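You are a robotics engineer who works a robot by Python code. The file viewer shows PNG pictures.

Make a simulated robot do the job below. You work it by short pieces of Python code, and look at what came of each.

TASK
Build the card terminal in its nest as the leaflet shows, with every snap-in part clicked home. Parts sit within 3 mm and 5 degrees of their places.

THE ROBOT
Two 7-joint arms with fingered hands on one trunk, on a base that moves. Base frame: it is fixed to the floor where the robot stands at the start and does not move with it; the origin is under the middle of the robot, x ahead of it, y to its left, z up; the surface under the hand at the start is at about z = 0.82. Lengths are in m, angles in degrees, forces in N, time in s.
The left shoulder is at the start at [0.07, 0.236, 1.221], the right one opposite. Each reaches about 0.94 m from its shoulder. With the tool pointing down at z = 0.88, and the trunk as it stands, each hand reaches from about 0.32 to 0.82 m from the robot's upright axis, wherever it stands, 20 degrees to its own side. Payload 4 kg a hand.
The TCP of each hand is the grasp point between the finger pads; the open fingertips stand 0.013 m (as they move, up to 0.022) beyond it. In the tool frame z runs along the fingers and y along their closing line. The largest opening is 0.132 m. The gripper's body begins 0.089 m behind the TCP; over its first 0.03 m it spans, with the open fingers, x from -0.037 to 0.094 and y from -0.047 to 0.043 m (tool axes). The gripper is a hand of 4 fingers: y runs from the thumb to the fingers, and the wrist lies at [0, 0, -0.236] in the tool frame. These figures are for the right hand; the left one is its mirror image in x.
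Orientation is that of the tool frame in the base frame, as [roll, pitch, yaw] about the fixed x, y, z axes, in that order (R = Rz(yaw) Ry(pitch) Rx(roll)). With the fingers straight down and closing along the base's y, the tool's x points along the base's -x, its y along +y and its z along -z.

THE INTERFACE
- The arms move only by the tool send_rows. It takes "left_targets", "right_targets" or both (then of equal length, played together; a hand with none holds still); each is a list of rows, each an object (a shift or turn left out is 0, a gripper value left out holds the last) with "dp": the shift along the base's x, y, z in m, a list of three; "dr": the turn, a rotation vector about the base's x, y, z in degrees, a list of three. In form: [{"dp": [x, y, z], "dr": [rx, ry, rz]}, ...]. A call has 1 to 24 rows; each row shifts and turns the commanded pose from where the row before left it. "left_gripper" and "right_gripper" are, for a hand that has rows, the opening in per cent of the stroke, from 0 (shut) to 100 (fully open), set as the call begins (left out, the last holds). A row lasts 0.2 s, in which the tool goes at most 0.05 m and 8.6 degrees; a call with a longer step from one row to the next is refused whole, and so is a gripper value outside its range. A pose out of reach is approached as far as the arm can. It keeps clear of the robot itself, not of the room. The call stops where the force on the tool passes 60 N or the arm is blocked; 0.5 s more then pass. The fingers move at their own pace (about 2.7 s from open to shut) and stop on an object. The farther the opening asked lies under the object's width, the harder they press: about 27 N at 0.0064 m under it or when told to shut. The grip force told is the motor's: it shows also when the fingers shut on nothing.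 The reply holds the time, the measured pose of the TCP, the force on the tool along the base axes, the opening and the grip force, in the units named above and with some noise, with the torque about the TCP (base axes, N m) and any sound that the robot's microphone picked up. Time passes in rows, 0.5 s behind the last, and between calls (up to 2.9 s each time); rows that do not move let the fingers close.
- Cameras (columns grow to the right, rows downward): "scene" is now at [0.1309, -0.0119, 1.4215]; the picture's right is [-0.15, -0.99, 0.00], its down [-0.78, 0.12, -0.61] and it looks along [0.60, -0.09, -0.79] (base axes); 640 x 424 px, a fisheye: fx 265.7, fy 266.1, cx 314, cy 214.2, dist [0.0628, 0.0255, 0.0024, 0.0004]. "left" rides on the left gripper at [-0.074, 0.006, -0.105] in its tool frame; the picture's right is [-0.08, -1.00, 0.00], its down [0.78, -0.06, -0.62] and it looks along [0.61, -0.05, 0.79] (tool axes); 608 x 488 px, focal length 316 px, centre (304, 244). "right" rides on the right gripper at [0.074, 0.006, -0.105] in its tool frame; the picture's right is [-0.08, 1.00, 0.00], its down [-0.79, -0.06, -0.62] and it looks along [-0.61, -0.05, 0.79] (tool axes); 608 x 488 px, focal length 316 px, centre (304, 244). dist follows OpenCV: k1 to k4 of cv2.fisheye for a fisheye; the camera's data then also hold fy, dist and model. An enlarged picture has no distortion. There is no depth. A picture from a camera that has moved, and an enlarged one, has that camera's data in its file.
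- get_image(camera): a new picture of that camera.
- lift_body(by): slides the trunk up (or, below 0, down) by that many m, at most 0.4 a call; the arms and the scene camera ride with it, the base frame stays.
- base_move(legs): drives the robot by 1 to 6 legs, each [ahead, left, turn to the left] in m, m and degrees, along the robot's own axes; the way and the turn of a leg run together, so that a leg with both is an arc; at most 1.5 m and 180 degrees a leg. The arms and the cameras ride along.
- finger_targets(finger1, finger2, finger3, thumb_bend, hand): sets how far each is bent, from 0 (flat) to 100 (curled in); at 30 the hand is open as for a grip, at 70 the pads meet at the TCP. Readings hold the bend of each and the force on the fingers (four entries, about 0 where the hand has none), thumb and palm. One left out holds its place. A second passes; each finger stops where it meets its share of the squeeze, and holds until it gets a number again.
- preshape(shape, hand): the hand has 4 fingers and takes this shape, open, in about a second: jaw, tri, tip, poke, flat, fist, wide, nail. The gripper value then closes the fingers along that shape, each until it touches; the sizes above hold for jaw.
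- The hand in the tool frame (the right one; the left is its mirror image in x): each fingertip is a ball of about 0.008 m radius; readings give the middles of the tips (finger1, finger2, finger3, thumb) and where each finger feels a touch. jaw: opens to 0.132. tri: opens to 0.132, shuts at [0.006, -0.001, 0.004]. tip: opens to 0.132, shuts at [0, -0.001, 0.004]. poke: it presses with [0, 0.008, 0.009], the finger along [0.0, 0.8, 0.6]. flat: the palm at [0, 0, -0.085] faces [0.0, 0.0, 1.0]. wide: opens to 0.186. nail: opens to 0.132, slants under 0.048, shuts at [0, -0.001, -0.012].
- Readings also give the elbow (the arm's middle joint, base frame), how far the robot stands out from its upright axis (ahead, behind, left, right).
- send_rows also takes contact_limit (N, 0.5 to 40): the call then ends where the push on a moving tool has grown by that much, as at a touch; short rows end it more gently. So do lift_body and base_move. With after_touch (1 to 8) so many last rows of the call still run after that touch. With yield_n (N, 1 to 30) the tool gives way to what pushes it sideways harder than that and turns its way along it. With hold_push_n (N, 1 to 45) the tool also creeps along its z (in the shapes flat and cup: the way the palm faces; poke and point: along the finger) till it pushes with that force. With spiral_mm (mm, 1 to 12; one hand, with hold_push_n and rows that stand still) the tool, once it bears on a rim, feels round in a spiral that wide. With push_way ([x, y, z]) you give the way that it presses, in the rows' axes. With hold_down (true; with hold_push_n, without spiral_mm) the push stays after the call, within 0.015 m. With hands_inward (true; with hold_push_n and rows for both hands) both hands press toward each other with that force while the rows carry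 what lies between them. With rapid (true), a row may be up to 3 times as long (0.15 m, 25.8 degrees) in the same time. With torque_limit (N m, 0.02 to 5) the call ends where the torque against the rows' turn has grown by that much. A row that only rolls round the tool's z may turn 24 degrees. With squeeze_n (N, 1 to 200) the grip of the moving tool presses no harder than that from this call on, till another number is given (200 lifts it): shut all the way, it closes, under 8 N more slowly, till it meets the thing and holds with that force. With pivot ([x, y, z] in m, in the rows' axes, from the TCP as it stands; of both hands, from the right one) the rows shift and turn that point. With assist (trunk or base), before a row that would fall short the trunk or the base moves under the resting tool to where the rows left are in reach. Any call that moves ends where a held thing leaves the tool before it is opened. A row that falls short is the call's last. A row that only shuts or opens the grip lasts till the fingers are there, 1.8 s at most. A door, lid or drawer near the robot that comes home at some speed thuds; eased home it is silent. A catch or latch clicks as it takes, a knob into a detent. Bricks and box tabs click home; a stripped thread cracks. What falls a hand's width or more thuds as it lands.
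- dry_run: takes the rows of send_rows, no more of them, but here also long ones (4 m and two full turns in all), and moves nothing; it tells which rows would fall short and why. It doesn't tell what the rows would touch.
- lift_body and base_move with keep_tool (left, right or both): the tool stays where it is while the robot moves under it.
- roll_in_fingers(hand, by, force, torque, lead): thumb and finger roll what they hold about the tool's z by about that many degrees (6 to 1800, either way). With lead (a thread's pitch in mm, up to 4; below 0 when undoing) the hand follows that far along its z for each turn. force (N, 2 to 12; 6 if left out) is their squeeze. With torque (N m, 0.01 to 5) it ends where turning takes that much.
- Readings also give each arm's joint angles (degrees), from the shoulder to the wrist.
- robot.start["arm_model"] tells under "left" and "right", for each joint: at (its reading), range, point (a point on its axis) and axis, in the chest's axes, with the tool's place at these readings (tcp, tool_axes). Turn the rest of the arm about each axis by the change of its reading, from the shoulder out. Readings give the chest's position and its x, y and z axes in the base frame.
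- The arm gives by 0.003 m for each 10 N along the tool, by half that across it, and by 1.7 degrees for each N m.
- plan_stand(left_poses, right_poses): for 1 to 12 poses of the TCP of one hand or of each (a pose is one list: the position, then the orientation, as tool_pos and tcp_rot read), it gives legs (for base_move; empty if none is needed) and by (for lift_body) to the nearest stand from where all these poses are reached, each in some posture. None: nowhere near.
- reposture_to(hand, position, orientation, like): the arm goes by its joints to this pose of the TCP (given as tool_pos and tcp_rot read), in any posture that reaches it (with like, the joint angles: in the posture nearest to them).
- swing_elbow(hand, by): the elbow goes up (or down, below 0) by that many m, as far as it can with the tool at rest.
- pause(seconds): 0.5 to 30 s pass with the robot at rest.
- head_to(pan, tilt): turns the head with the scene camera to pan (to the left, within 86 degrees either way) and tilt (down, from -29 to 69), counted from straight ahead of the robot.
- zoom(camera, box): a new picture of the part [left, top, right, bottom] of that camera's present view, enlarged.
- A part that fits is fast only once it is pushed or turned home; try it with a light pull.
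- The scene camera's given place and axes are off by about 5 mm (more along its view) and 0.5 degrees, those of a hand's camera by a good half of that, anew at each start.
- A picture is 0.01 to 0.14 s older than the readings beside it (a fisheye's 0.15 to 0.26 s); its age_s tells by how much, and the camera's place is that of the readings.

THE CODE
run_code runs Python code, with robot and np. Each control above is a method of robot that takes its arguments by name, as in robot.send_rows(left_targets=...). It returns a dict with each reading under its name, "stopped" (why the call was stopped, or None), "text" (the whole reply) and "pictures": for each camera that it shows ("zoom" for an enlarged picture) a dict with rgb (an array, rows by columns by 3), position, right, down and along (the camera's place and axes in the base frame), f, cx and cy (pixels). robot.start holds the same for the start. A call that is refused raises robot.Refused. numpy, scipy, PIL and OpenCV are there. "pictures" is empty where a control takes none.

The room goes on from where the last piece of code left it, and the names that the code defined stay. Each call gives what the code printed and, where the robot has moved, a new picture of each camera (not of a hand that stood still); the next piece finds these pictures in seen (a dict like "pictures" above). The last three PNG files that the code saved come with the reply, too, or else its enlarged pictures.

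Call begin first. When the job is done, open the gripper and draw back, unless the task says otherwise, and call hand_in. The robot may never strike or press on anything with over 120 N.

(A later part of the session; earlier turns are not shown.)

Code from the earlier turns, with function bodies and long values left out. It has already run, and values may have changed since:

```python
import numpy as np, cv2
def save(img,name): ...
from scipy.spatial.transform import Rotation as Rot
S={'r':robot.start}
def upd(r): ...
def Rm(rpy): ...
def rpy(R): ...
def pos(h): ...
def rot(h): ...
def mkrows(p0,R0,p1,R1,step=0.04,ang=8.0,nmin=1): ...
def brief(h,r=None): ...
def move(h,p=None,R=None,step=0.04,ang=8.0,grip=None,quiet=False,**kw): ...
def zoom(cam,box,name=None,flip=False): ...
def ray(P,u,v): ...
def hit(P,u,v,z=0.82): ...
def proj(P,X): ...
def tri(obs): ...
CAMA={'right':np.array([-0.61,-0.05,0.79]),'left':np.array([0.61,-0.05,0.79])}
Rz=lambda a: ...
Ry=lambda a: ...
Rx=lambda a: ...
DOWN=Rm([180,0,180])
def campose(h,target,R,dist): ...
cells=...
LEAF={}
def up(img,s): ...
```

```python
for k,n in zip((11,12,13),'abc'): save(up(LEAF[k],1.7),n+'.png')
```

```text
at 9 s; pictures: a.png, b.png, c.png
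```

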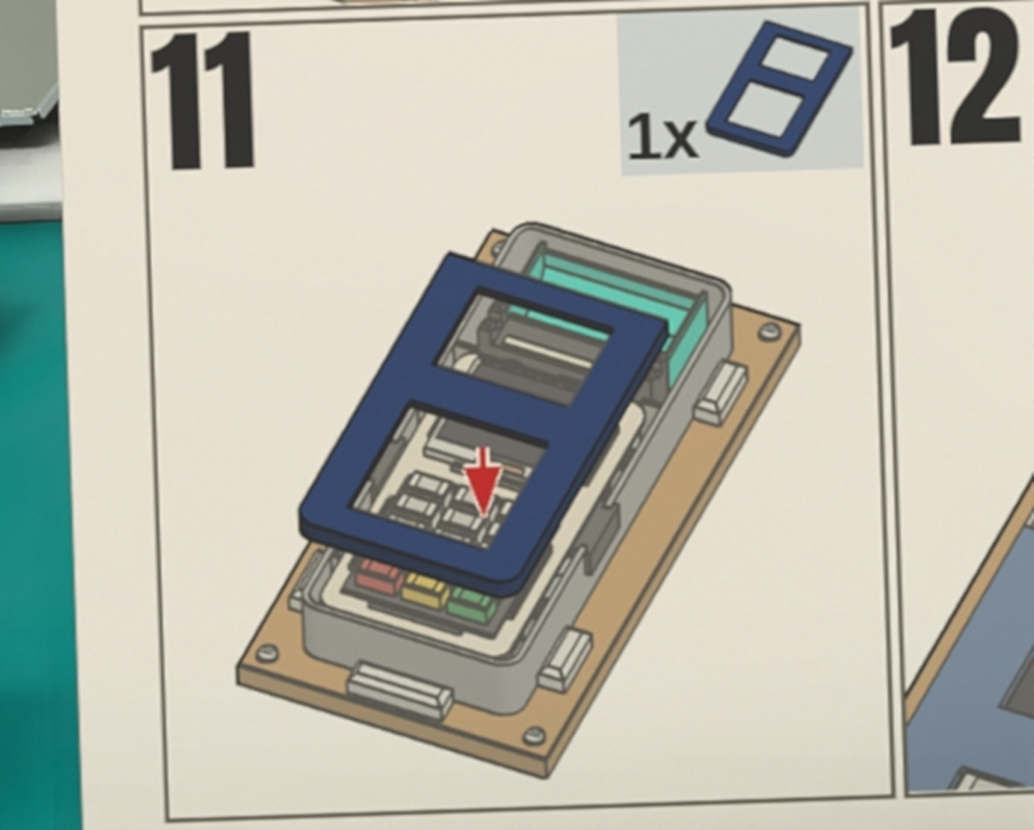

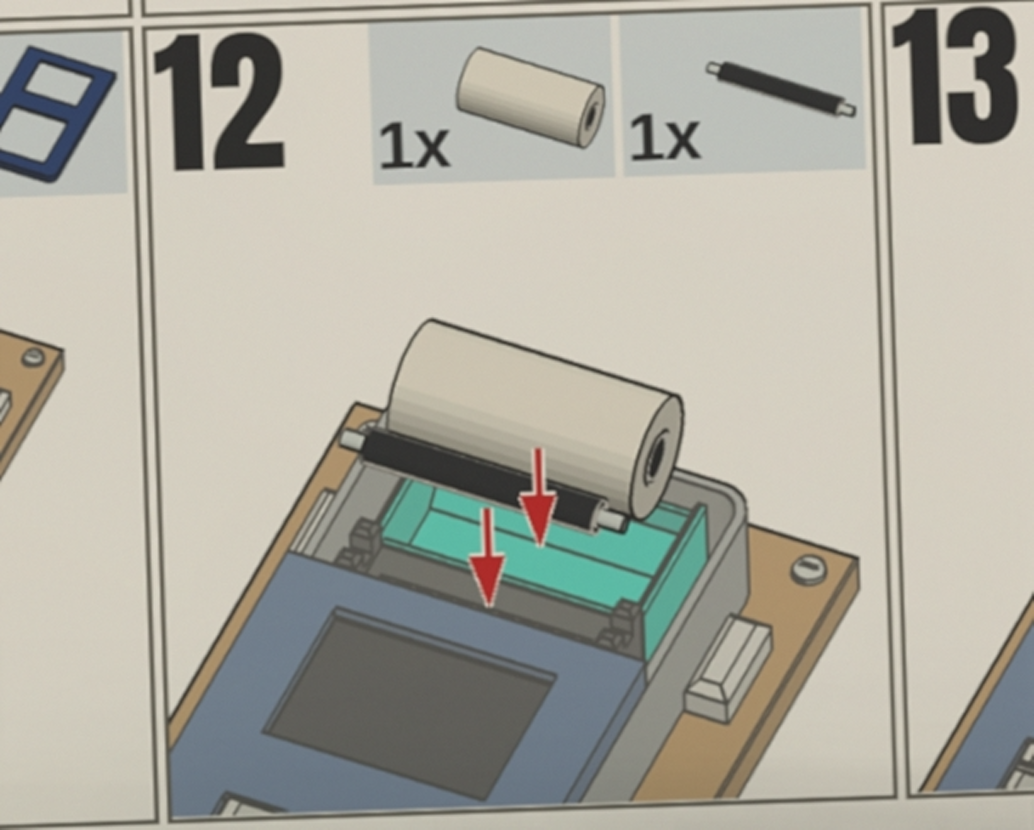

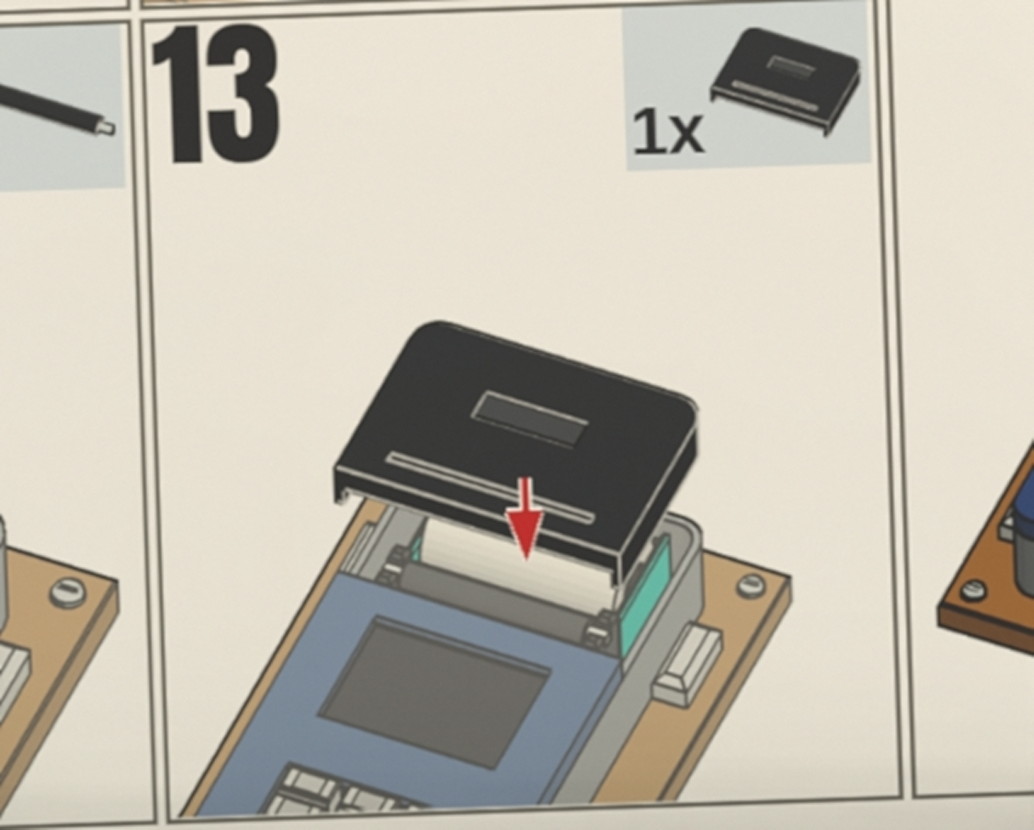

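```python
for k,n in zip((14,15),'ab'): save(up(LEAF[k],1.7),n+'.png')
```

```text
at 9 s; pictures: a.png, b.png
```

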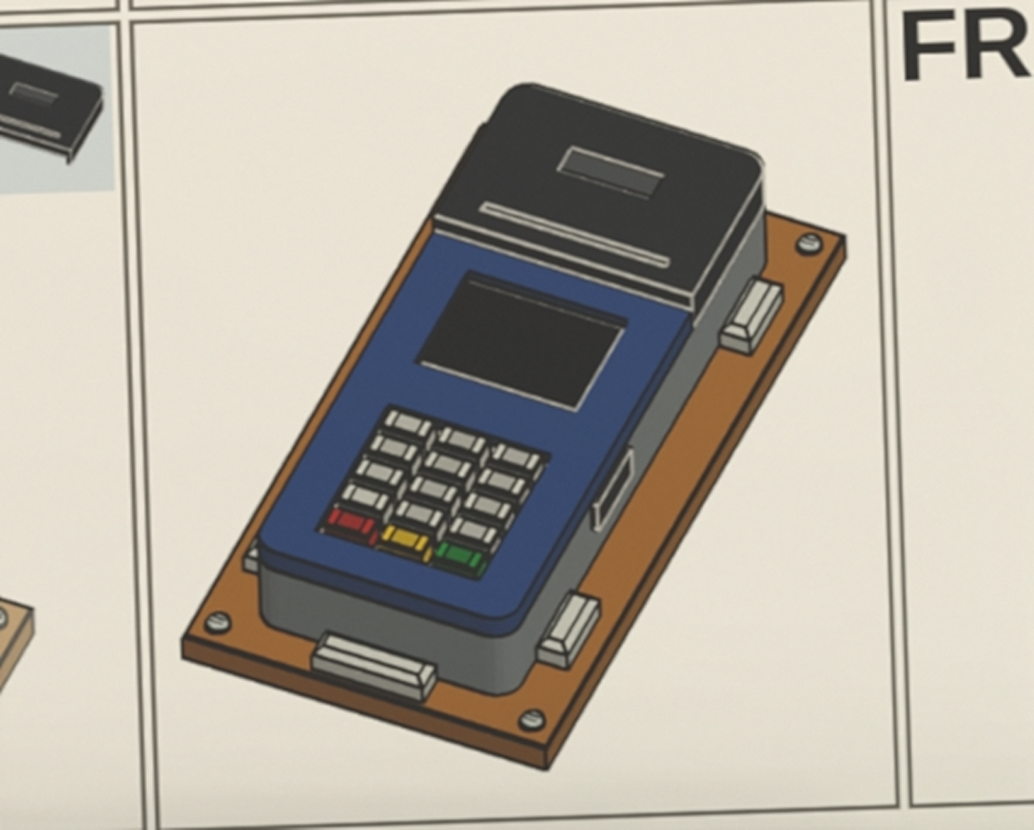

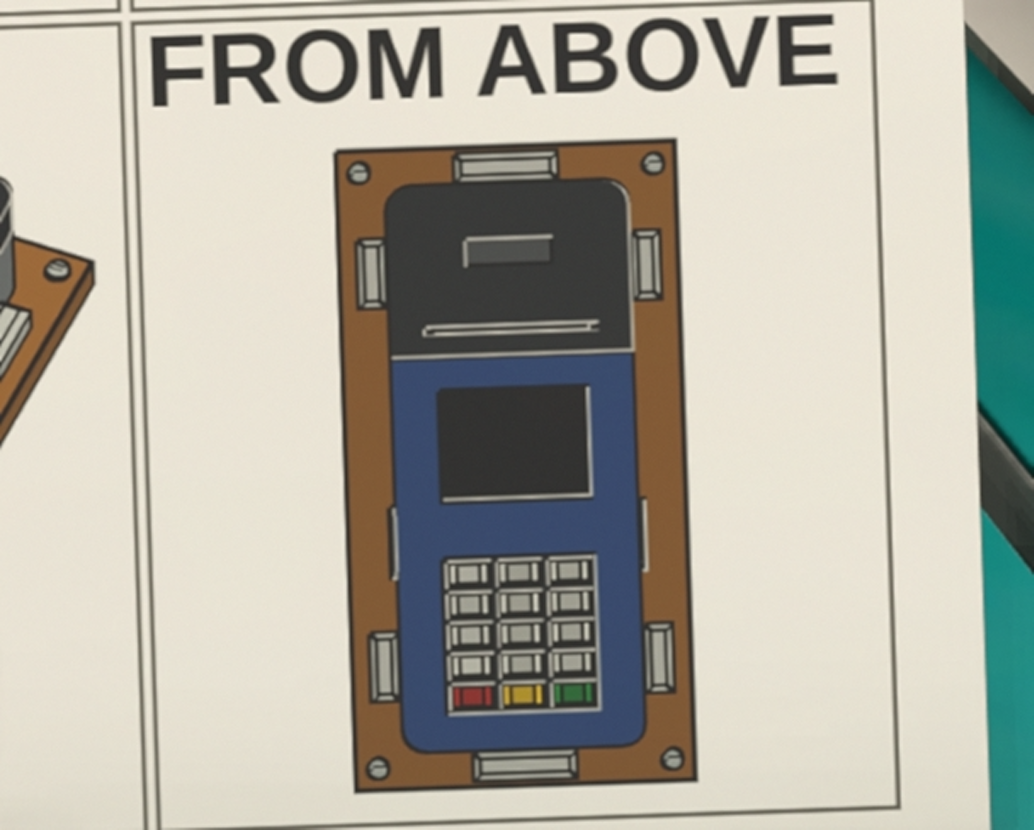

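```python
import time
VIEWS=[]
def snap(h,name=None):
    r=robot.get_image(camera=h); P=r['pictures'][h]
    return P
r=robot.get_image(camera='right'); print(r.keys()); print(r['text'])
R=Ry(25)@DOWN
p=campose('right',[0.56,-0.30,0.82],R,0.33); print(p,R@CAMA['right'])
r=move('right',[0.5,-0.33,1.06],DOWN)
r=move('right',p,R)
r=upd(robot.head_to(pan=0,tilt=52))
```

```text
dict_keys(['stopped', 'text', 'taken', 'pictures'])
taken
[ 0.5104 -0.2895  1.0151] [ 0.219  -0.05   -0.9738]
right t 10.0 p [0.5033, -0.3303, 1.0631] rot [179.9, 0.3, -179.7] F [0.5, 0.0, 0.7] w 0.1855 gf 0.2 stop None
right t 11.1 p [0.5034, -0.3042, 1.0297] rot [179.9, -16.2, 179.9] F [0.3, -0.7, 0.4] w 0.1855 gf 0.0 stop None
at 12 s; pictures: scene, right
```

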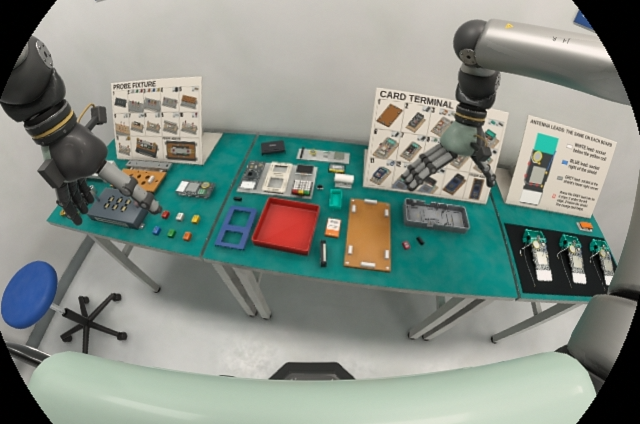

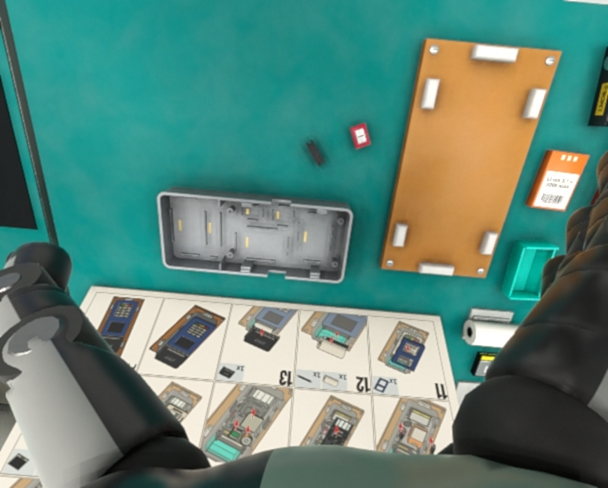

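```python
STD=('time','left_','right_','trunk travel','robot x','stands out','chest ','head pan')
def extra(r):
    L=[l for l in r['text'].split('\n') if not l.startswith(STD) and 'joints allow' not in l]
    if L: print('   >>',' | '.join(L))
def upd(r):
    if 'time' in r: S['r']=r
    extra(r); return r
print(S['r']['right_joint angles'],S['r']['right_elbow'])
d=robot.dry_run(right_targets=mkrows(pos('right'),rot('right'),p,R)); print(d['text'])
P=zoom('right',[150,140,360,310],'a.png',True)
P=zoom('right',[290,105,390,185],'b.png',True)
```

```text
[-50.9, 146.6, 44.4, 90.0, -82.8, 43.3, 40.9] [0.3155, -0.4083, 1.3947]
right hand would fall short: row 1, 2 (row 1: joint 2, 5 at its end (1 is at the shoulder); short by 0.009 m and 4.0 degrees; another posture of the arm reaches the last pose; with assist the robot looks for a place from which the rows are in reach)
right fingertips at the last pose, as now bent (base frame): [[0.491, -0.188, 1.034], [0.512, -0.188, 1.025], [0.533, -0.188, 1.015], [0.514, -0.392, 1.028]]
at 12 s; pictures: scene, a.png, b.png
```

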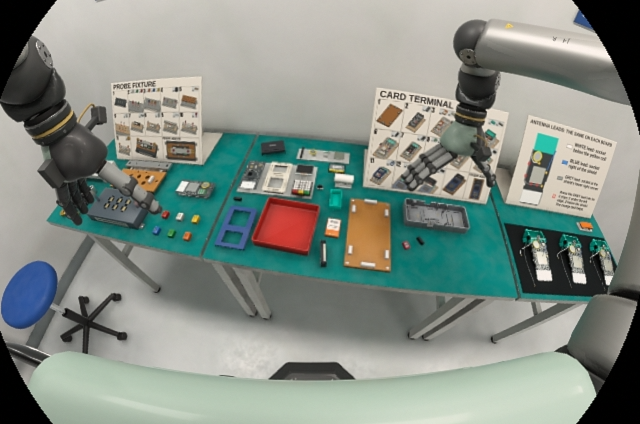

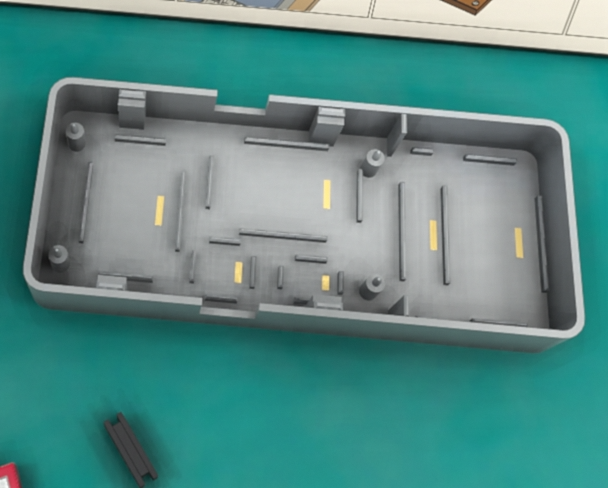

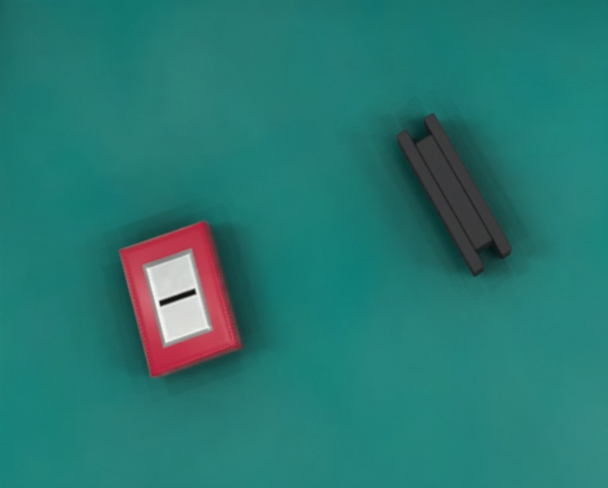

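```python
from scipy.optimize import least_squares
AM=robot.start['arm_model']
def fk(h,q,chest=None,full=False):
    m=AM[h]; Rr=np.eye(3); t=np.zeros(3); pts=[]
    for i in range(7):
        a=np.array(m['axis'][i]); a=a/np.linalg.norm(a); pt=np.array(m['point'][i])
        pts.append(Rr@pt+t)
        Ri=Rot.from_rotvec(a*np.radians(q[i]-m['at'][i])).as_matrix()
        t=Rr@(pt-Ri@pt)+t; Rr=Rr@Ri
    p=Rr@np.array(m['tcp'])+t; R=Rr@np.array(m['tool_axes']).T
    c=np.array(S['r']['chest position']) if chest is None else np.array(chest)
    if full: return p+c,R,np.array(pts)+c
    return p+c,R
print(fk('right',S['r']['right_joint angles'])[0],rpy(fk('right',S['r']['right_joint angles'])[1]),pos('right'))
print(fk('left',S['r']['left_joint angles'])[0],pos('left'))
def ik(h,p,R,q0,chest=None,w=0.002):
    rg=np.array(AM[h]['range']); mid=rg.mean(1); half=(rg[:,1]-rg[:,0])/2
    def f(q):
        pp,RR=fk(h,q,chest)
        return np.r_[(pp-p)*10,Rot.from_matrix(RR@R.T).as_rotvec(),w*((q-mid)/half)**3*5]
    s=least_squares(f,np.clip(q0,rg[:,0]+.1,rg[:,1]-.1),bounds=(rg[:,0],rg[:,1]))
    e=f(s.x); return s.x,np.linalg.norm(e[:3])/10,np.degrees(np.linalg.norm(e[3:6])),np.min(np.minimum(s.x-rg[:,0],rg[:,1]-s.x))
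q0=np.array(S['r']['right_joint angles'])
for cz in (1.22,1.34,1.45):
  for tp in ([0.55,-0.13,0.85],[0.45,-0.13,0.85],[0.65,-0.13,0.85],[0.55,-0.13,1.0],[0.5,0.2,0.85],[0.75,0.1,0.85]):
    q,e,a,m=ik('right',np.array(tp),DOWN,q0,[0,0,cz]); print(cz,tp,q.round(0),round(e,4),round(a,1),round(m))
```

```text
[ 0.5013 -0.3013  1.0335] [-179.9788  -15.9378  179.9603] [ 0.5055 -0.3019  1.0302]
[0.3566 0.3142 1.144 ] [0.3608 0.3132 1.1408]
1.22 [0.55, -0.13, 0.85] [-66. 147.  42. 108. -35.   6.  72.] 0.017 17.7 0
1.22 [0.45, -0.13, 0.85] [-66. 147.  46. 120. -45.   2.  81.] 0.0078 9.8 0
1.22 [0.65, -0.13, 0.85] [-66. 147.  37.  99. -22.   5.  67.] 0.0407 28.4 0
1.22 [0.55, -0.13, 1.0] [-66. 147.  72. 101. -73.  17.  69.] 0.0047 8.2 0
1.22 [0.5, 0.2, 0.85] [-66. 147.  48. 124.  -8.  -4.  83.] 0.1892 47.7 0
1.22 [0.75, 0.1, 0.85] [-66. 147.  44. 104.  -7.  -2.  71.] 0.205 48.8 0
1.34 [0.55, -0.13, 0.85] [-66. 147.  23. 112.  -9.  -3.  67.] 0.0875 25.5 0
1.34 [0.45, -0.13, 0.85] [-66. 147.  21. 120. -11.  -5.  69.] 0.0655 21.7 0
1.34 [0.65, -0.13, 0.85] [-66. 147.  25. 104.  -7.  -1.  65.] 0.1228 30.3 0
1.34 [0.55, -0.13, 1.0] [-66. 147.  49. 107. -44.   9.  72.] 0.0115 14.6 0
1.34 [0.5, 0.2, 0.85] [-66. 147.  39. 124.  -5.  -5.  79.] 0.2658 43.3 0
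1.34 [0.75, 0.1, 0.85] [-66. 147.  37. 106.  -5.  -3.  70.] 0.2802 44.2 0
1.45 [0.55, -0.13, 0.85] [-66. 147.  16. 113.  -4.  -4.  65.] 0.1821 24.2 0
1.45 [0.45, -0.13, 0.85] [-66. 147.  13. 120.  -4.  -5.  66.] 0.1622 21.3 0
1.45 [0.65, -0.13, 0.85] [-66. 147.  19. 106.  -4.  -3.  64.] 0.2138 28.1 0
1.45 [0.55, -0.13, 1.0] [-66. 147.  27. 111. -14.  -1.  69.] 0.0564 24.7 0
1.45 [0.5, 0.2, 0.85] [-66. 147.  33. 124.  -4.  -5.  75.] 0.3442 39.5 0
1.45 [0.75, 0.1, 0.85] [-66. 147.  32. 108.  -3.  -4.  68.] 0.3574 40.3 0
at 12 s; pictures: none, as the robot has not moved
```

```python
rng=np.random.default_rng(0)
def fkfast_setup():
    global FKD
    FKD={}
    for h in AM:
        m=AM[h]; A=np.array(m['axis']); A/=np.linalg.norm(A,axis=1)[:,None]
        K=np.array([[[0,-a[2],a[1]],[a[2],0,-a[0]],[-a[1],a[0],0]] for a in A])
        FKD[h]=(K,K@K,np.array(m['point']),np.array(m['at']),np.array(m['tcp']),np.array(m['tool_axes']).T)
fkfast_setup()
def fk(h,q,chest=None,full=False):
    K,K2,PT,at,tcp,ax=FKD[h]; th=np.radians(np.asarray(q)-at)
    Ri=np.eye(3)+np.sin(th)[:,None,None]*K+(1-np.cos(th))[:,None,None]*K2
    Rr=np.eye(3); t=np.zeros(3); pts=[]
    for i in range(7):
        pts.append(Rr@PT[i]+t); t=Rr@(PT[i]-Ri[i]@PT[i])+t; Rr=Rr@Ri[i]
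    c=np.array(S['r']['chest position']) if chest is None else np.array(chest)
    if full: return Rr@tcp+t+c,Rr@ax,np.array(pts)+c
    return Rr@tcp+t+c,Rr@ax
def ikall(h,p,R,chest=None,n=12):
    rg=np.array(AM[h]['range']); out=[]
    for i in range(n):
        q,e,a,m=ik(h,np.array(p),R,rg[:,0]+rng.random(7)*(rg[:,1]-rg[:,0]),chest)
        if e<0.002 and a<1 and not any(np.abs(q-o[0]).max()<10 for o in out): out.append((q,m))
    return sorted(out,key=lambda o:-o[1])
t0=time.time()
for cz in (1.22,1.34,1.45):
  for tp in ([0.55,-0.13,0.85],[0.55,-0.13,1.0],[0.5,0.2,0.85],[0.75,0.1,0.85]):
    for q,m in ikall('right',tp,DOWN,[0,0,cz])[:3]:
        print(cz,tp,q.round(0),round(m),fk('right',q,[0,0,cz],True)[2][3].round(2))
print(time.time()-t0)
```

```text
1.22 [0.55, -0.13, 0.85] [ 102.   22. -120.   91.  -64.   11.   69.] 20 [ 0.39 -0.34  1.28]
1.22 [0.55, -0.13, 1.0] [ 124.   21. -125.   96.  -65.   29.   72.] 19 [ 0.35 -0.33  1.39]
1.34 [0.55, -0.13, 0.85] [  83.   21. -114.   79.  -63.   -1.   59.] 21 [ 0.4  -0.33  1.29]
1.34 [0.55, -0.13, 0.85] [  19.   -1.  -18.   86.   18. -106.  -90.] 9 [ 0.21 -0.22  1.02]
1.34 [0.55, -0.13, 1.0] [ 107.   22. -121.   93.  -64.   14.   70.] 20 [ 0.39 -0.34  1.42]
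1.45 [0.55, -0.13, 0.85] [ 24.   1. -10.  63. -49. -84. -32.] 24 [ 0.23 -0.23  1.14]
1.45 [0.55, -0.13, 0.85] [  64.   16. -100.   58.  -62.  -12.   41.] 22 [ 0.37 -0.3   1.3 ]
1.45 [0.55, -0.13, 1.0] [  90.   21. -116.   84.  -64.    3.   63.] 20 [ 0.4  -0.34  1.44]
1.45 [0.55, -0.13, 1.0] [  21.   -0.  -19.   90.   18. -112.  -89.] 3 [ 0.22 -0.22  1.14]
18.11426877975464
at 12 s; pictures: none, as the robot has not moved
```

```python
r=upd(robot.lift_body(by=0.2)); brief('right'); print(r['chest position'])
r=move('right',[0.43,-0.33,1.24],DOWN)
for q,m in ikall('right',[0.43,-0.33,1.22],DOWN)[:4]: print(q.round(0),m)
try:
    r=upd(robot.reposture_to(hand='right',position=[0.45,-0.30,1.22],orientation=[180,0,180],like=[124,30,-125,110,-65,29,72])); brief('right'); print(r['right_joint angles'])
except robot.Refused as e: print(e)
```

```text
right t 15.4 p [0.505, -0.3021, 1.2286] rot [180.0, -16.2, 179.9] F [0.2, 0.0, 0.4] w 0.1855 gf 0.1 stop None
[0.0043, 0.0007, 1.4196]
right t 16.6 p [0.4305, -0.3307, 1.2397] rot [-179.6, -0.3, 180.0] F [-0.4, 0.7, -0.4] w 0.1855 gf 0.1 stop None
[-25. 132.  26. 124. -62.  27.  60.] 14.994396421258955
[ 141.   58. -133.  123.  -80.   22.   57.] 4.438651918378653
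[148. -20. 141. 126.  41.  31.  85.] 2.914452116438536
right t 24.1 p [0.4506, -0.3, 1.2211] rot [-179.8, -0.1, 180.0] F [-0.4, -0.7, 0.3] w 0.1855 gf 0.0 stop None
[141.5, 50.6, -135.4, 121.1, -72.6, 24.4, 61.7]
at 24 s; pictures: scene, right, left
```

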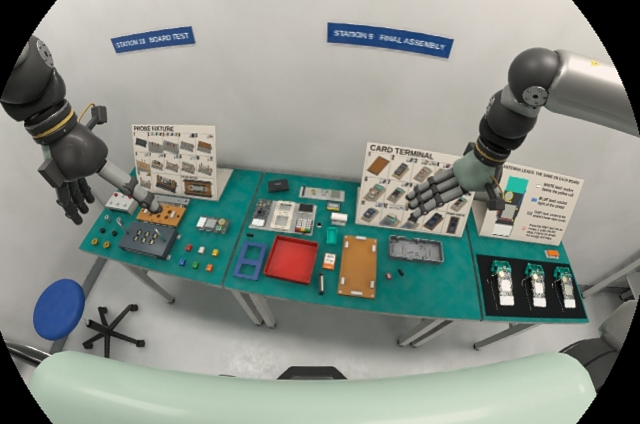

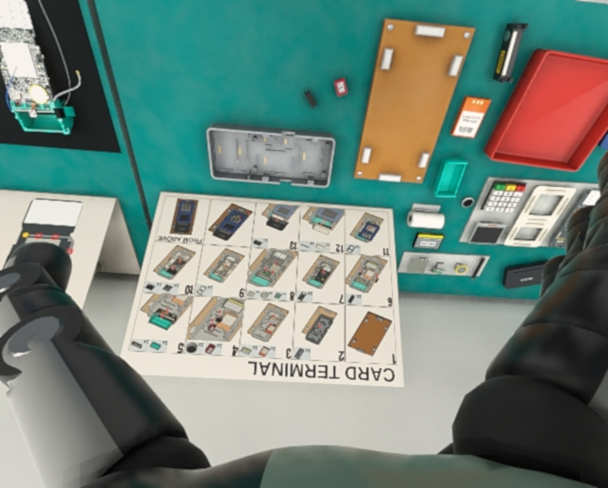

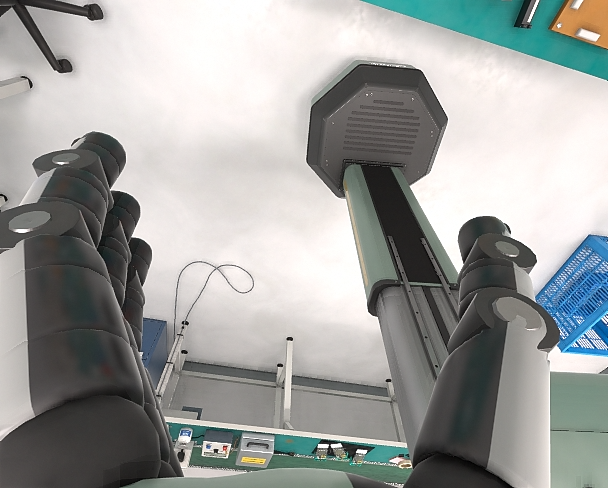

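```python
def goto(h,p=None,R=None,tol=0.0004,tries=3,quiet=True,step=0.04,ang=8.0,**kw):
    p=pos(h) if p is None else np.array(p,float); R=rot(h) if R is None else R
    for i in range(tries):
        rows=mkrows(pos(h),rot(h),p,R,step,ang)+[{'dp':[0,0,0]}]*2
        while rows:
            r=upd(robot.send_rows(**{h+'_targets':rows[:24]},**kw)); rows=rows[24:]
            if r['stopped']: brief(h); return r
        e=np.linalg.norm(pos(h)-p); a=np.degrees(np.linalg.norm(Rot.from_matrix(R@rot(h).T).as_rotvec()))
        if not quiet: print(i,round(e*1000,2),round(a,2))
        if e<tol and a<0.25: break
        if 'short' in r['text']: break
    return r
def look(h,target,half,name=None,flip=False):
    P=snap(h); uv=proj(P,np.array(target)); d=np.linalg.norm(np.array(target)-P['position']); s=half/d*P['f']
    H,W=P['rgb'].shape[:2]
    box=[max(0,uv[0]-s),max(0,uv[1]-s*H/W),min(W,uv[0]+s),min(H,uv[1]+s*H/W)]
    Z=zoom(h,box,name,flip); 
    for Q in (P,Z):
        if h!='scene': Q['tp']=pos(h); Q['tR']=rot(h)
        Q['cam']=h
    return Z,P
print(hit(seen['right'],472,117,0.83),hit(seen['right'],410,100,0.83))
T=np.array([0.55,-0.03,0.825])
CAL=[]
R=DOWN
r=goto('right',[0.48,-0.15,1.05],R,quiet=False)
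r=goto('right',campose('right',T,R,0.26),R,quiet=False); print(r['right_joint angles'],r['chest position'])
Z,P=look('right',T,0.09,'a.png',True); CAL.append((Z,P))
```

```text
[ 0.5377 -0.0527  0.83  ] [ 0.5061 -0.1494  0.83  ]
0 1.77 0.28
1 1.8 0.22
2 1.17 0.64
0 3.3 0.14
1 1.76 0.14
2 1.87 0.14
[90.8, 6.5, -125.8, 92.9, -54.0, -1.1, 85.9] [0.0039, 0.0014, 1.4204]
at 31 s; pictures: scene, right, a.png
```

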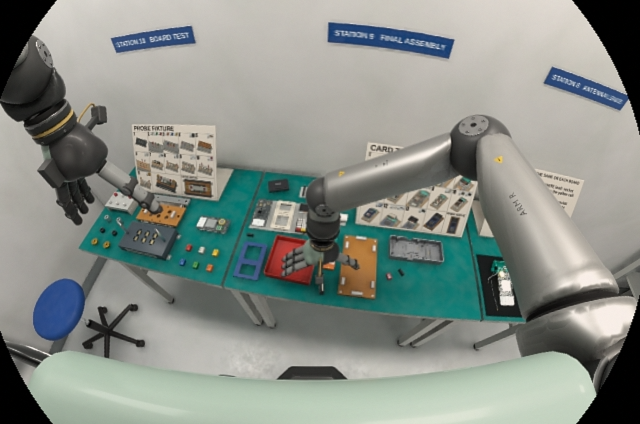

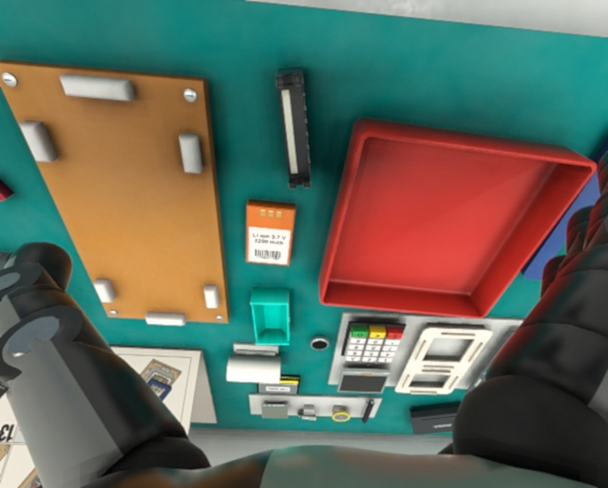

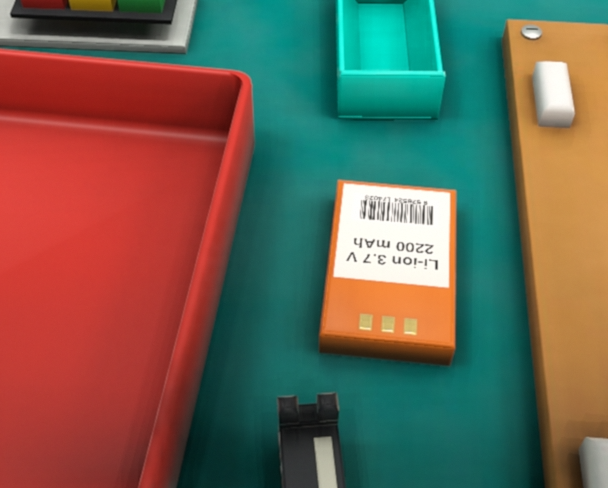

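```python
def camtool(P,h):
    # tool pose implied by the camera data
    return np.array(P['position']),np.stack([P['right'],P['down'],P['along']],1)
for i in range(4):
    r=upd(robot.pause(seconds=0.5)); P=snap('right'); print(r['time'],r['right_tool_pos'],r['right_tcp_rot'],P['position'],P['along'],r['chest position'],r['robot x, y, heading'])
for d in ([0,0,0],[0,0,0],[0.001,0,0],[0.001,0,0],[0.001,0,0],[-0.001,0,0],[-0.001,0,0],[-0.001,0,0],[0,0.001,0],[0,0.001,0],[0,-0.001,0],[0,-0.001,0],[0,0,0.001],[0,0,0.001],[0,0,-0.001],[0,0,-0.001]):
    p0=pos('right'); r=upd(robot.send_rows(right_targets=[{'dp':d},{'dp':[0,0,0]},{'dp':[0,0,0]}])); print(d,r['time'],((pos('right')-p0)*1000).round(1),r['right_tcp_rot'],list(r['pictures'].keys()))
```

```text
31.7 [0.4668, -0.022, 0.9258] [179.9, 0.0, 179.9] [ 0.3905 -0.0159  1.0314] [ 0.6135 -0.0465 -0.7883] [0.0039, 0.0015, 1.4204] [-0.0021, 0.0002, -0.1]
32.2 [0.4668, -0.0219, 0.9258] [179.9, 0.0, 179.9] [ 0.3905 -0.0158  1.0314] [ 0.6135 -0.0465 -0.7883] [0.0039, 0.0015, 1.4204] [-0.0021, 0.0002, -0.1]
32.7 [0.4668, -0.022, 0.9258] [179.9, 0.0, 179.9] [ 0.3905 -0.0159  1.0314] [ 0.6135 -0.0465 -0.7883] [0.0039, 0.0015, 1.4204] [-0.0021, 0.0002, -0.1]
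33.2 [0.4668, -0.022, 0.9258] [179.9, 0.0, 179.9] [ 0.3905 -0.0159  1.0314] [ 0.6135 -0.0465 -0.7883] [0.0039, 0.0015, 1.4204] [-0.0021, 0.0002, -0.1]
[0, 0, 0] 33.9 [0. 0. 0.] [179.9, 0.0, 179.9] []
[0, 0, 0] 34.6 [0. 0. 0.] [179.9, 0.0, 179.9] []
[0.001, 0, 0] 35.3 [ 0.1 -0.2  0.4] [179.9, 0.0, 179.9] []
[0.001, 0, 0] 36.0 [1.5 0.  0.4] [179.9, 0.0, 179.9] []
[0.001, 0, 0] 36.8 [1.2 1.3 1.7] [179.9, 0.0, 179.9] []
[-0.001, 0, 0] 37.5 [-1.9 -1.6 -0.8] [179.9, 0.0, 179.9] []
[-0.001, 0, 0] 38.2 [-0.2  0.4  0.2] [179.9, 0.0, 179.9] []
[-0.001, 0, 0] 38.9 [-2.6  0.2  0.4] [179.9, 0.0, 179.9] []
[0, 0.001, 0] 39.7 [ 1.6 -0.6 -0.2] [179.9, 0.0, 179.9] []
[0, 0.001, 0] 40.4 [-0.1  0.  -0.1] [179.9, 0.0, 179.9] []
[0, -0.001, 0] 41.1 [0.  0.  0.1] [179.9, 0.0, 179.9] []
[0, -0.001, 0] 41.8 [-1.3 -0.1 -0.4] [179.9, 0.0, 179.9] []
[0, 0, 0.001] 42.5 [ 1.   0.8 -0.2] [179.9, 0.0, 179.9] []
[0, 0, 0.001] 43.2 [-0.1 -0.1  3.2] [179.9, 0.0, 179.9] []
[0, 0, -0.001] 43.9 [-0.8  0.4 -2.9] [179.9, 0.0, 179.9] []
[0, 0, -0.001] 44.6 [-0.9 -2.2 -0.5] [179.9, 0.0, 179.9] []
at 45 s; pictures: scene
```

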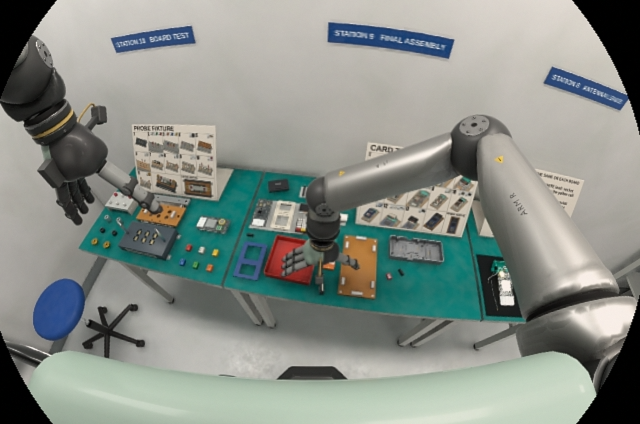

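```python
Tb=np.array([0.545,-0.04,0.83])
P=snap('right'); uv=proj(P,Tb); box=[int(uv[0]-50),int(uv[1]-40),int(uv[0]+51),int(uv[1]+41)]
def g(P): return cv2.cvtColor(P['rgb'],cv2.COLOR_RGB2GRAY).astype(np.float32)
Z0=zoom('right',box); X0=hit(Z0,304,244,0.83); tpl=g(Z0)[144:344,204:404]
def mt(img,tpl):
    m=cv2.matchTemplate(img,tpl,cv2.TM_CCOEFF_NORMED); y,x=np.unravel_index(m.argmax(),m.shape)
    dx=dy=0
    if 0<x<m.shape[1]-1: dx=0.5*(m[y,x-1]-m[y,x+1])/(m[y,x-1]-2*m[y,x]+m[y,x+1])
    if 0<y<m.shape[0]-1: dy=0.5*(m[y-1,x]-m[y+1,x])/(m[y-1,x]-2*m[y,x]+m[y+1,x])
    return x+dx,y+dy,m.max()
p00=pos('right'); c=np.zeros(3); mmpx=np.linalg.norm(X0-Z0['position'])/Z0['f']*1000
for d in ([0,0,0],[0.001,0,0],[0.001,0,0],[-0.001,0,0],[-0.001,0,0],[0,0.001,0],[0,0.001,0],[0,-0.001,0],[0,-0.001,0],[0,0,0.001],[0,0,-0.001],[0,0.0002,0],[0,0.0002,0],[0,0.0002,0],[0,0.01,0],[0,-0.01,0]):
    r=upd(robot.send_rows(right_targets=[{'dp':d},{'dp':[0,0,0]},{'dp':[0,0,0]}])); c+=d
    Z=zoom('right',box); x,y,s=mt(g(Z),tpl); 
    Zc=dict(Z0); Zc['position']=Z0['position']+c
    print(d,'cmd',((proj(Zc,X0)-[304,244])*mmpx).round(2),'read',((proj(Z,X0)-[304,244])*mmpx).round(2),'img',((np.array([x-204,y-144]))*mmpx).round(2),((pos('right')-p00)*1000).round(1),r['right_joint angles'])
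```

```text
[0, 0, 0] cmd [-0.  0.] read [-0.11  0.12] img [-0.09  0.13] [-0.2  0.1  0. ] [90.8, 6.7, -125.6, 93.2, -54.3, -1.2, 85.9]
[0.001, 0, 0] cmd [-0.11 -0.79] read [-1.83  0.27] img [-0.17 -0.91] [2.6 1.2 0.2] [90.8, 6.7, -125.5, 93.0, -54.3, -1.1, 85.8]
[0.001, 0, 0] cmd [-0.22 -1.59] read [-0.64 -0.93] img [-0.42 -1.53] [3.6 0.6 0.3] [90.7, 6.6, -125.6, 92.7, -54.2, -1.0, 85.6]
[-0.001, 0, 0] cmd [-0.11 -0.79] read [-0.32 -0.84] img [-0.2  -0.92] [2.  1.9 0.2] [90.8, 6.7, -125.5, 92.9, -54.3, -1.1, 85.8]
[-0.001, 0, 0] cmd [-0.  0.] read [-0.29 -0.99] img [-0.21 -0.98] [2.1 1.9 0.2] [90.8, 6.7, -125.5, 92.9, -54.3, -1.1, 85.8]
[0, 0.001, 0] cmd [-1.    0.07] read [-2.53  1.93] img [-1.15 -0.24] [ 1.9  3.5 -0.5] [90.7, 6.6, -125.4, 93.0, -54.4, -1.2, 85.9]
[0, 0.001, 0] cmd [-1.99  0.13] read [-2.42  1.96] img [-1.07 -0.21] [ 1.9  3.4 -0.5] [90.7, 6.6, -125.4, 93.0, -54.4, -1.2, 85.9]
[0, -0.001, 0] cmd [-1.    0.07] read [-2.42  1.88] img [-1.02 -0.25] [ 1.9  3.4 -0.5] [90.7, 6.6, -125.4, 93.0, -54.4, -1.2, 85.9]
[0, -0.001, 0] cmd [-0.  0.] read [-0.75 -0.67] img [ 0.12 -0.56] [1.1 1.9 0.7] [90.8, 6.8, -125.5, 93.1, -54.3, -1.2, 85.9]
[0, 0, 0.001] cmd [ 0.03 -0.6 ] read [-0.67  0.03] img [ 0.06 -1.34] [0.9 0.3 1.6] [90.9, 6.8, -125.4, 93.3, -54.4, -1.2, 85.9]
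[0, 0, -0.001] cmd [-0.  0.] read [-0.74 -0.16] img [ 0.59 -0.86] [1.6 0.9 1.1] [90.8, 6.8, -125.4, 93.1, -54.4, -1.2, 85.8]
[0, 0.0002, 0] cmd [-0.2   0.02] read [0.07 0.67] img [ 0.46 -0.43] [ 2.3  0.7 -0.2] [90.7, 6.8, -125.5, 93.0, -54.3, -1.2, 85.7]
[0, 0.0002, 0] cmd [-0.4   0.03] read [0.06 0.63] img [ 0.45 -0.38] [ 2.2  0.7 -0.2] [90.7, 6.8, -125.5, 93.0, -54.3, -1.2, 85.7]
[0, 0.0002, 0] cmd [-0.6   0.04] read [0.08 0.63] img [ 0.48 -0.45] [ 2.2  0.6 -0.2] [90.7, 6.8, -125.5, 93.0, -54.3, -1.2, 85.7]
[0, 0.01, 0] cmd [-10.54   0.69] read [-9.16  1.3 ] img [-9.11  0.79] [ 0.1 10.5  0.1] [90.3, 5.5, -124.9, 92.0, -54.8, -1.0, 86.2]
[0, -0.01, 0] cmd [-0.6   0.04] read [-0.15 -0.47] img [ 0.45 -0.79] [ 3.3 -0.7  1.1] [90.5, 6.9, -125.2, 92.9, -54.6, -1.3, 85.6]
at 56 s; pictures: scene, 106_zoom.png, 108_zoom.png, 110_zoom.png
```

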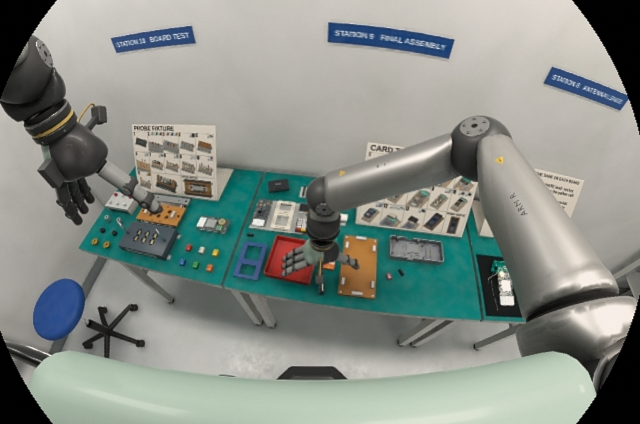

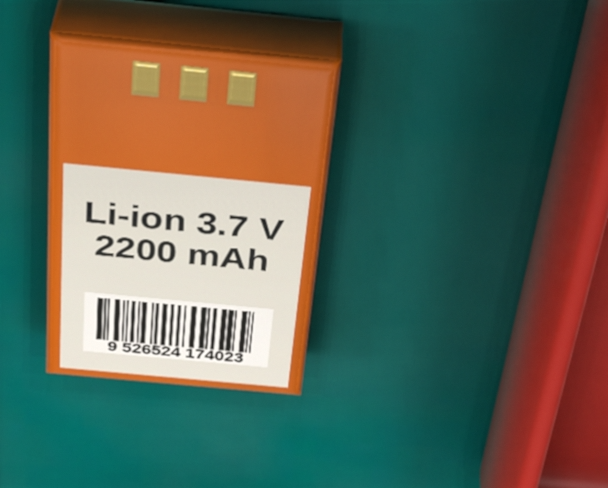

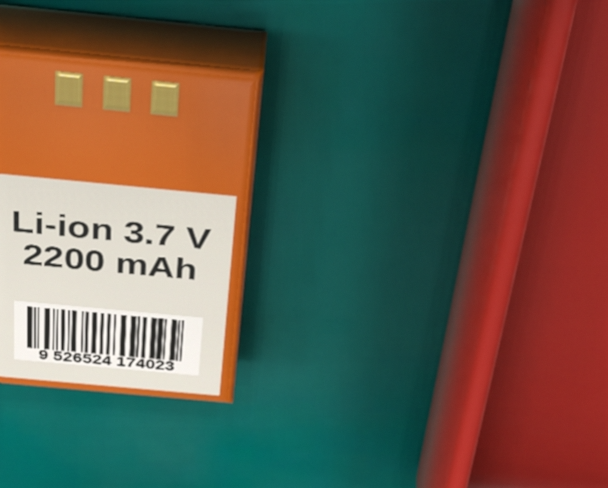

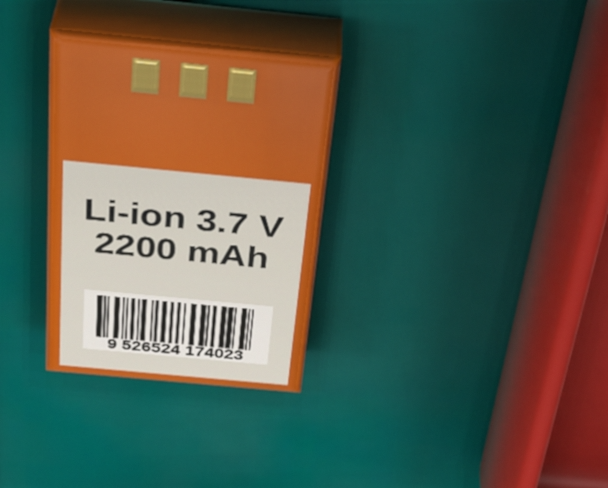

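```python
import os,glob,pickle
EST={h:{'p':pos(h),'v':0.9**2} for h in ('left','right')}
ZR={'dp':[0,0,0]}
def rows_(h,rows,free=True,**kw):
    r=upd(robot.send_rows(**{h+'_targets':rows},**kw))
    d=np.sum([x.get('dp',[0,0,0]) for x in rows],0); E=EST[h]; z=pos(h)
    special=any(k in kw for k in ('hold_push_n','yield_n','spiral_mm','pivot'))
    if r['stopped'] or special or 'short' in r['text'] or np.linalg.norm(E['p']+d-z)>0.006:
        E['p']=z; E['v']=0.9**2
    else:
        E['p']=E['p']+d
        n=np.linalg.norm(d)*1000; a=np.sum([np.linalg.norm(x.get('dr',[0,0,0])) for x in rows])
        if (n>1.5 or a>1) and free:
            E['v']+=0.1**2+(0.003*n)**2+(0.005*a)**2
            k=E['v']/(E['v']+0.9**2); E['p']=E['p']+k*(z-E['p']); E['v']*=(1-k)
    return r
def ep(h): return EST[h]['p'].copy()
def reset(h): EST[h]['p']=pos(h); EST[h]['v']=0.9**2
def go(h,p=None,R=None,step=0.035,ang=7.0,grip=None,**kw):
    p0,R0=ep(h),rot(h)
    p=p0 if p is None else np.array(p,float); R=R0 if R is None else R
    rows=mkrows(p0,R0,p,R,step,ang)+[ZR]*2
    if grip is not None: kw[h+'_gripper']=grip
    while rows:
        r=rows_(h,rows[:24],**kw); rows=rows[24:]
        if r['stopped']: brief(h); break
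    return r
def rel(h,d,step=0.035,**kw):
    d=np.array(d,float); n=max(1,int(np.ceil(np.linalg.norm(d)/step-1e-6)))
    return rows_(h,[{'dp':(d/n).tolist()}]*n+[ZR]*2,**kw)
def feasible(h,p,R):
    d=robot.dry_run(**{h+'_targets':mkrows(ep(h),rot(h),p,R,0.05,15)[:24]}); return 'short' not in d['text'].split('\n')[0],d['text'].split('\n')[0]
def look(h,target,half,name=None,flip=False):
    P=snap(h); uv=proj(P,np.array(target)); d=np.linalg.norm(np.array(target)-P['position']); s=half/d*P['f']
    H,W=P['rgb'].shape[:2]
    box=[max(0,uv[0]-s),max(0,uv[1]-s*H/W),min(W,uv[0]+s),min(H,uv[1]+s*H/W)]
    Z=zoom(h,box,name,flip)
    for Q in (P,Z):
        if h!='scene': Q['tp']=pos(h); Q['tR']=rot(h); Q['ep']=ep(h)
        Q['cam']=h
    return Z,P
CAL=[]
T=np.array([0.545,-0.045,0.825])
plan=[(0,0,.26),(0,20,.27),(-40,0,.27),(-80,0,.27),(-80,15,.3),(-40,-12,.3),(0,-15,.3),(45,0,.27),(90,0,.27),(90,20,.3),(135,0,.29),(170,0,.29),(135,15,.3),(60,15,.27),(0,10,.24)]
for yaw,tilt,dist in plan:
    R=Rz(yaw)@Ry(tilt)@DOWN; p=campose('right',T,R,dist)
    ok,t=feasible('right',p,R)
    if not ok: print(yaw,tilt,t[:150]); continue
    r=go('right',p,R); Z,P=look('right',T,0.11); CAL.append((Z,P)); print(yaw,tilt,p.round(3),((pos('right')-p)*1000).round(1),((ep('right')-p)*1000).round(1),r['right_joint angles'])
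def ortho(P,c,z,half=(0.1,0.1),res=0.00025,yaw=0):
    # top view, up = +x (turned by yaw), left = +y
    nx,ny=int(2*half[0]/res),int(2*half[1]/res)
    a,b=np.meshgrid((nx/2-np.arange(nx))*res,(ny/2-np.arange(ny))*res,indexing='ij')
    cs,sn=np.cos(np.radians(yaw)),np.sin(np.radians(yaw))
    X=np.stack([c[0]+a*cs-b*sn,c[1]+a*sn+b*cs,np.full_like(a,z)],-1)
    uv=proj(P,X).astype(np.float32)
    return cv2.remap(np.ascontiguousarray(P['rgb']),uv[...,0],uv[...,1],cv2.INTER_CUBIC)
ims=[ortho(Z,T,0.83,(0.07,0.07),0.0005) for Z,P in CAL]
while len(ims)%4: ims.append(ims[0]*0)
save(np.vstack([np.hstack(ims[i:i+4]) for i in range(0,len(ims),4)]),'a.png')
```

```text
0 0 [ 0.46  -0.038  0.926] [-1.7  1.9 -1.5] [-0.9  1.  -0.8] [90.5, 8.9, -125.8, 95.5, -54.2, -2.9, 85.1]
0 20 [ 0.497 -0.037  0.958] [ 0.8 -1.6  0.4] [ 0.3 -0.6  0.2] [90.4, 1.1, -126.7, 67.4, -63.4, 31.9, 67.7]
-40 0 [0.48  0.019 0.933] [-1.8  2.4 -0. ] [-0.6  0.8 -0. ] [85.2, 2.8, -115.8, 84.3, -63.7, -2.7, 121.8]
-80 0 [0.537 0.046 0.933] [ 0.1  1.5 -0.1] [ 0.   0.4 -0. ] [80.3, -3.0, -109.0, 63.6, -69.0, -0.7, 148.3]
-80 15 [0.542 0.027 0.981] [2.2 1.5 0.1] [0.6 0.4 0. ] [82.2, 13.7, -102.3, 79.0, -61.9, 3.2, 145.4]
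-40 -12 [0.448 0.048 0.932] [-0.1 -0.1  0.7] [-0.  -0.   0.2] [83.9, -7.8, -117.2, 85.5, -71.6, -12.6, 135.2]
0 -15 [ 0.405 -0.036  0.924] [-1.6  1.  -0.5] [-0.5  0.3 -0.2] [90.5, 4.9, -129.2, 113.3, -57.1, -28.5, 105.0]
45 0 [ 0.475 -0.104  0.933] [-0.6 -0.3  1.4] [-0.2 -0.1  0.5] [90.5, 20.2, -123.7, 98.5, -56.4, -4.1, 31.6]
90 0 [ 0.537 -0.136  0.933] [ 1.6  0.9 -1.6] [ 0.5  0.3 -0.5] [91.3, 19.8, -126.2, 86.8, -54.2, 2.9, -22.6]
90 20 [ 0.536 -0.102  0.987] [0.3 0.3 1. ] [0.1 0.1 0.3] [95.1, -0.3, -126.6, 77.4, -74.7, 8.4, -13.5]
135 0 [ 0.612 -0.124  0.949] [-0.4 -0.   0.1] [-0.1 -0.   0. ] [91.5, 12.3, -126.2, 68.5, -56.2, 13.6, -74.8]
170 0 [ 0.645 -0.071  0.949] [ 0.   0.3 -0.4] [ 0.   0.1 -0.1] [87.6, 0.0, -127.2, 49.2, -58.3, 21.6, -113.8]
135 15 [ 0.589 -0.102  0.981] [ 0.4 -1.2  0.3] [ 0.1 -0.3  0.1] [91.0, 10.5, -117.2, 80.8, -70.3, -8.7, -63.4]
60 15 [ 0.509 -0.093  0.953] [-0.4  0.5 -0.2] [-0.1  0.2 -0.1] [89.4, 4.6, -121.0, 76.4, -74.5, 9.2, 11.4]
0 10 [ 0.488 -0.039  0.921] [ 0.7  1.  -0.8] [ 0.2  0.3 -0.3] [80.1, 9.5, -110.1, 75.5, -70.4, 4.6, 66.8]
at 84 s; pictures: scene, right, a.png
```

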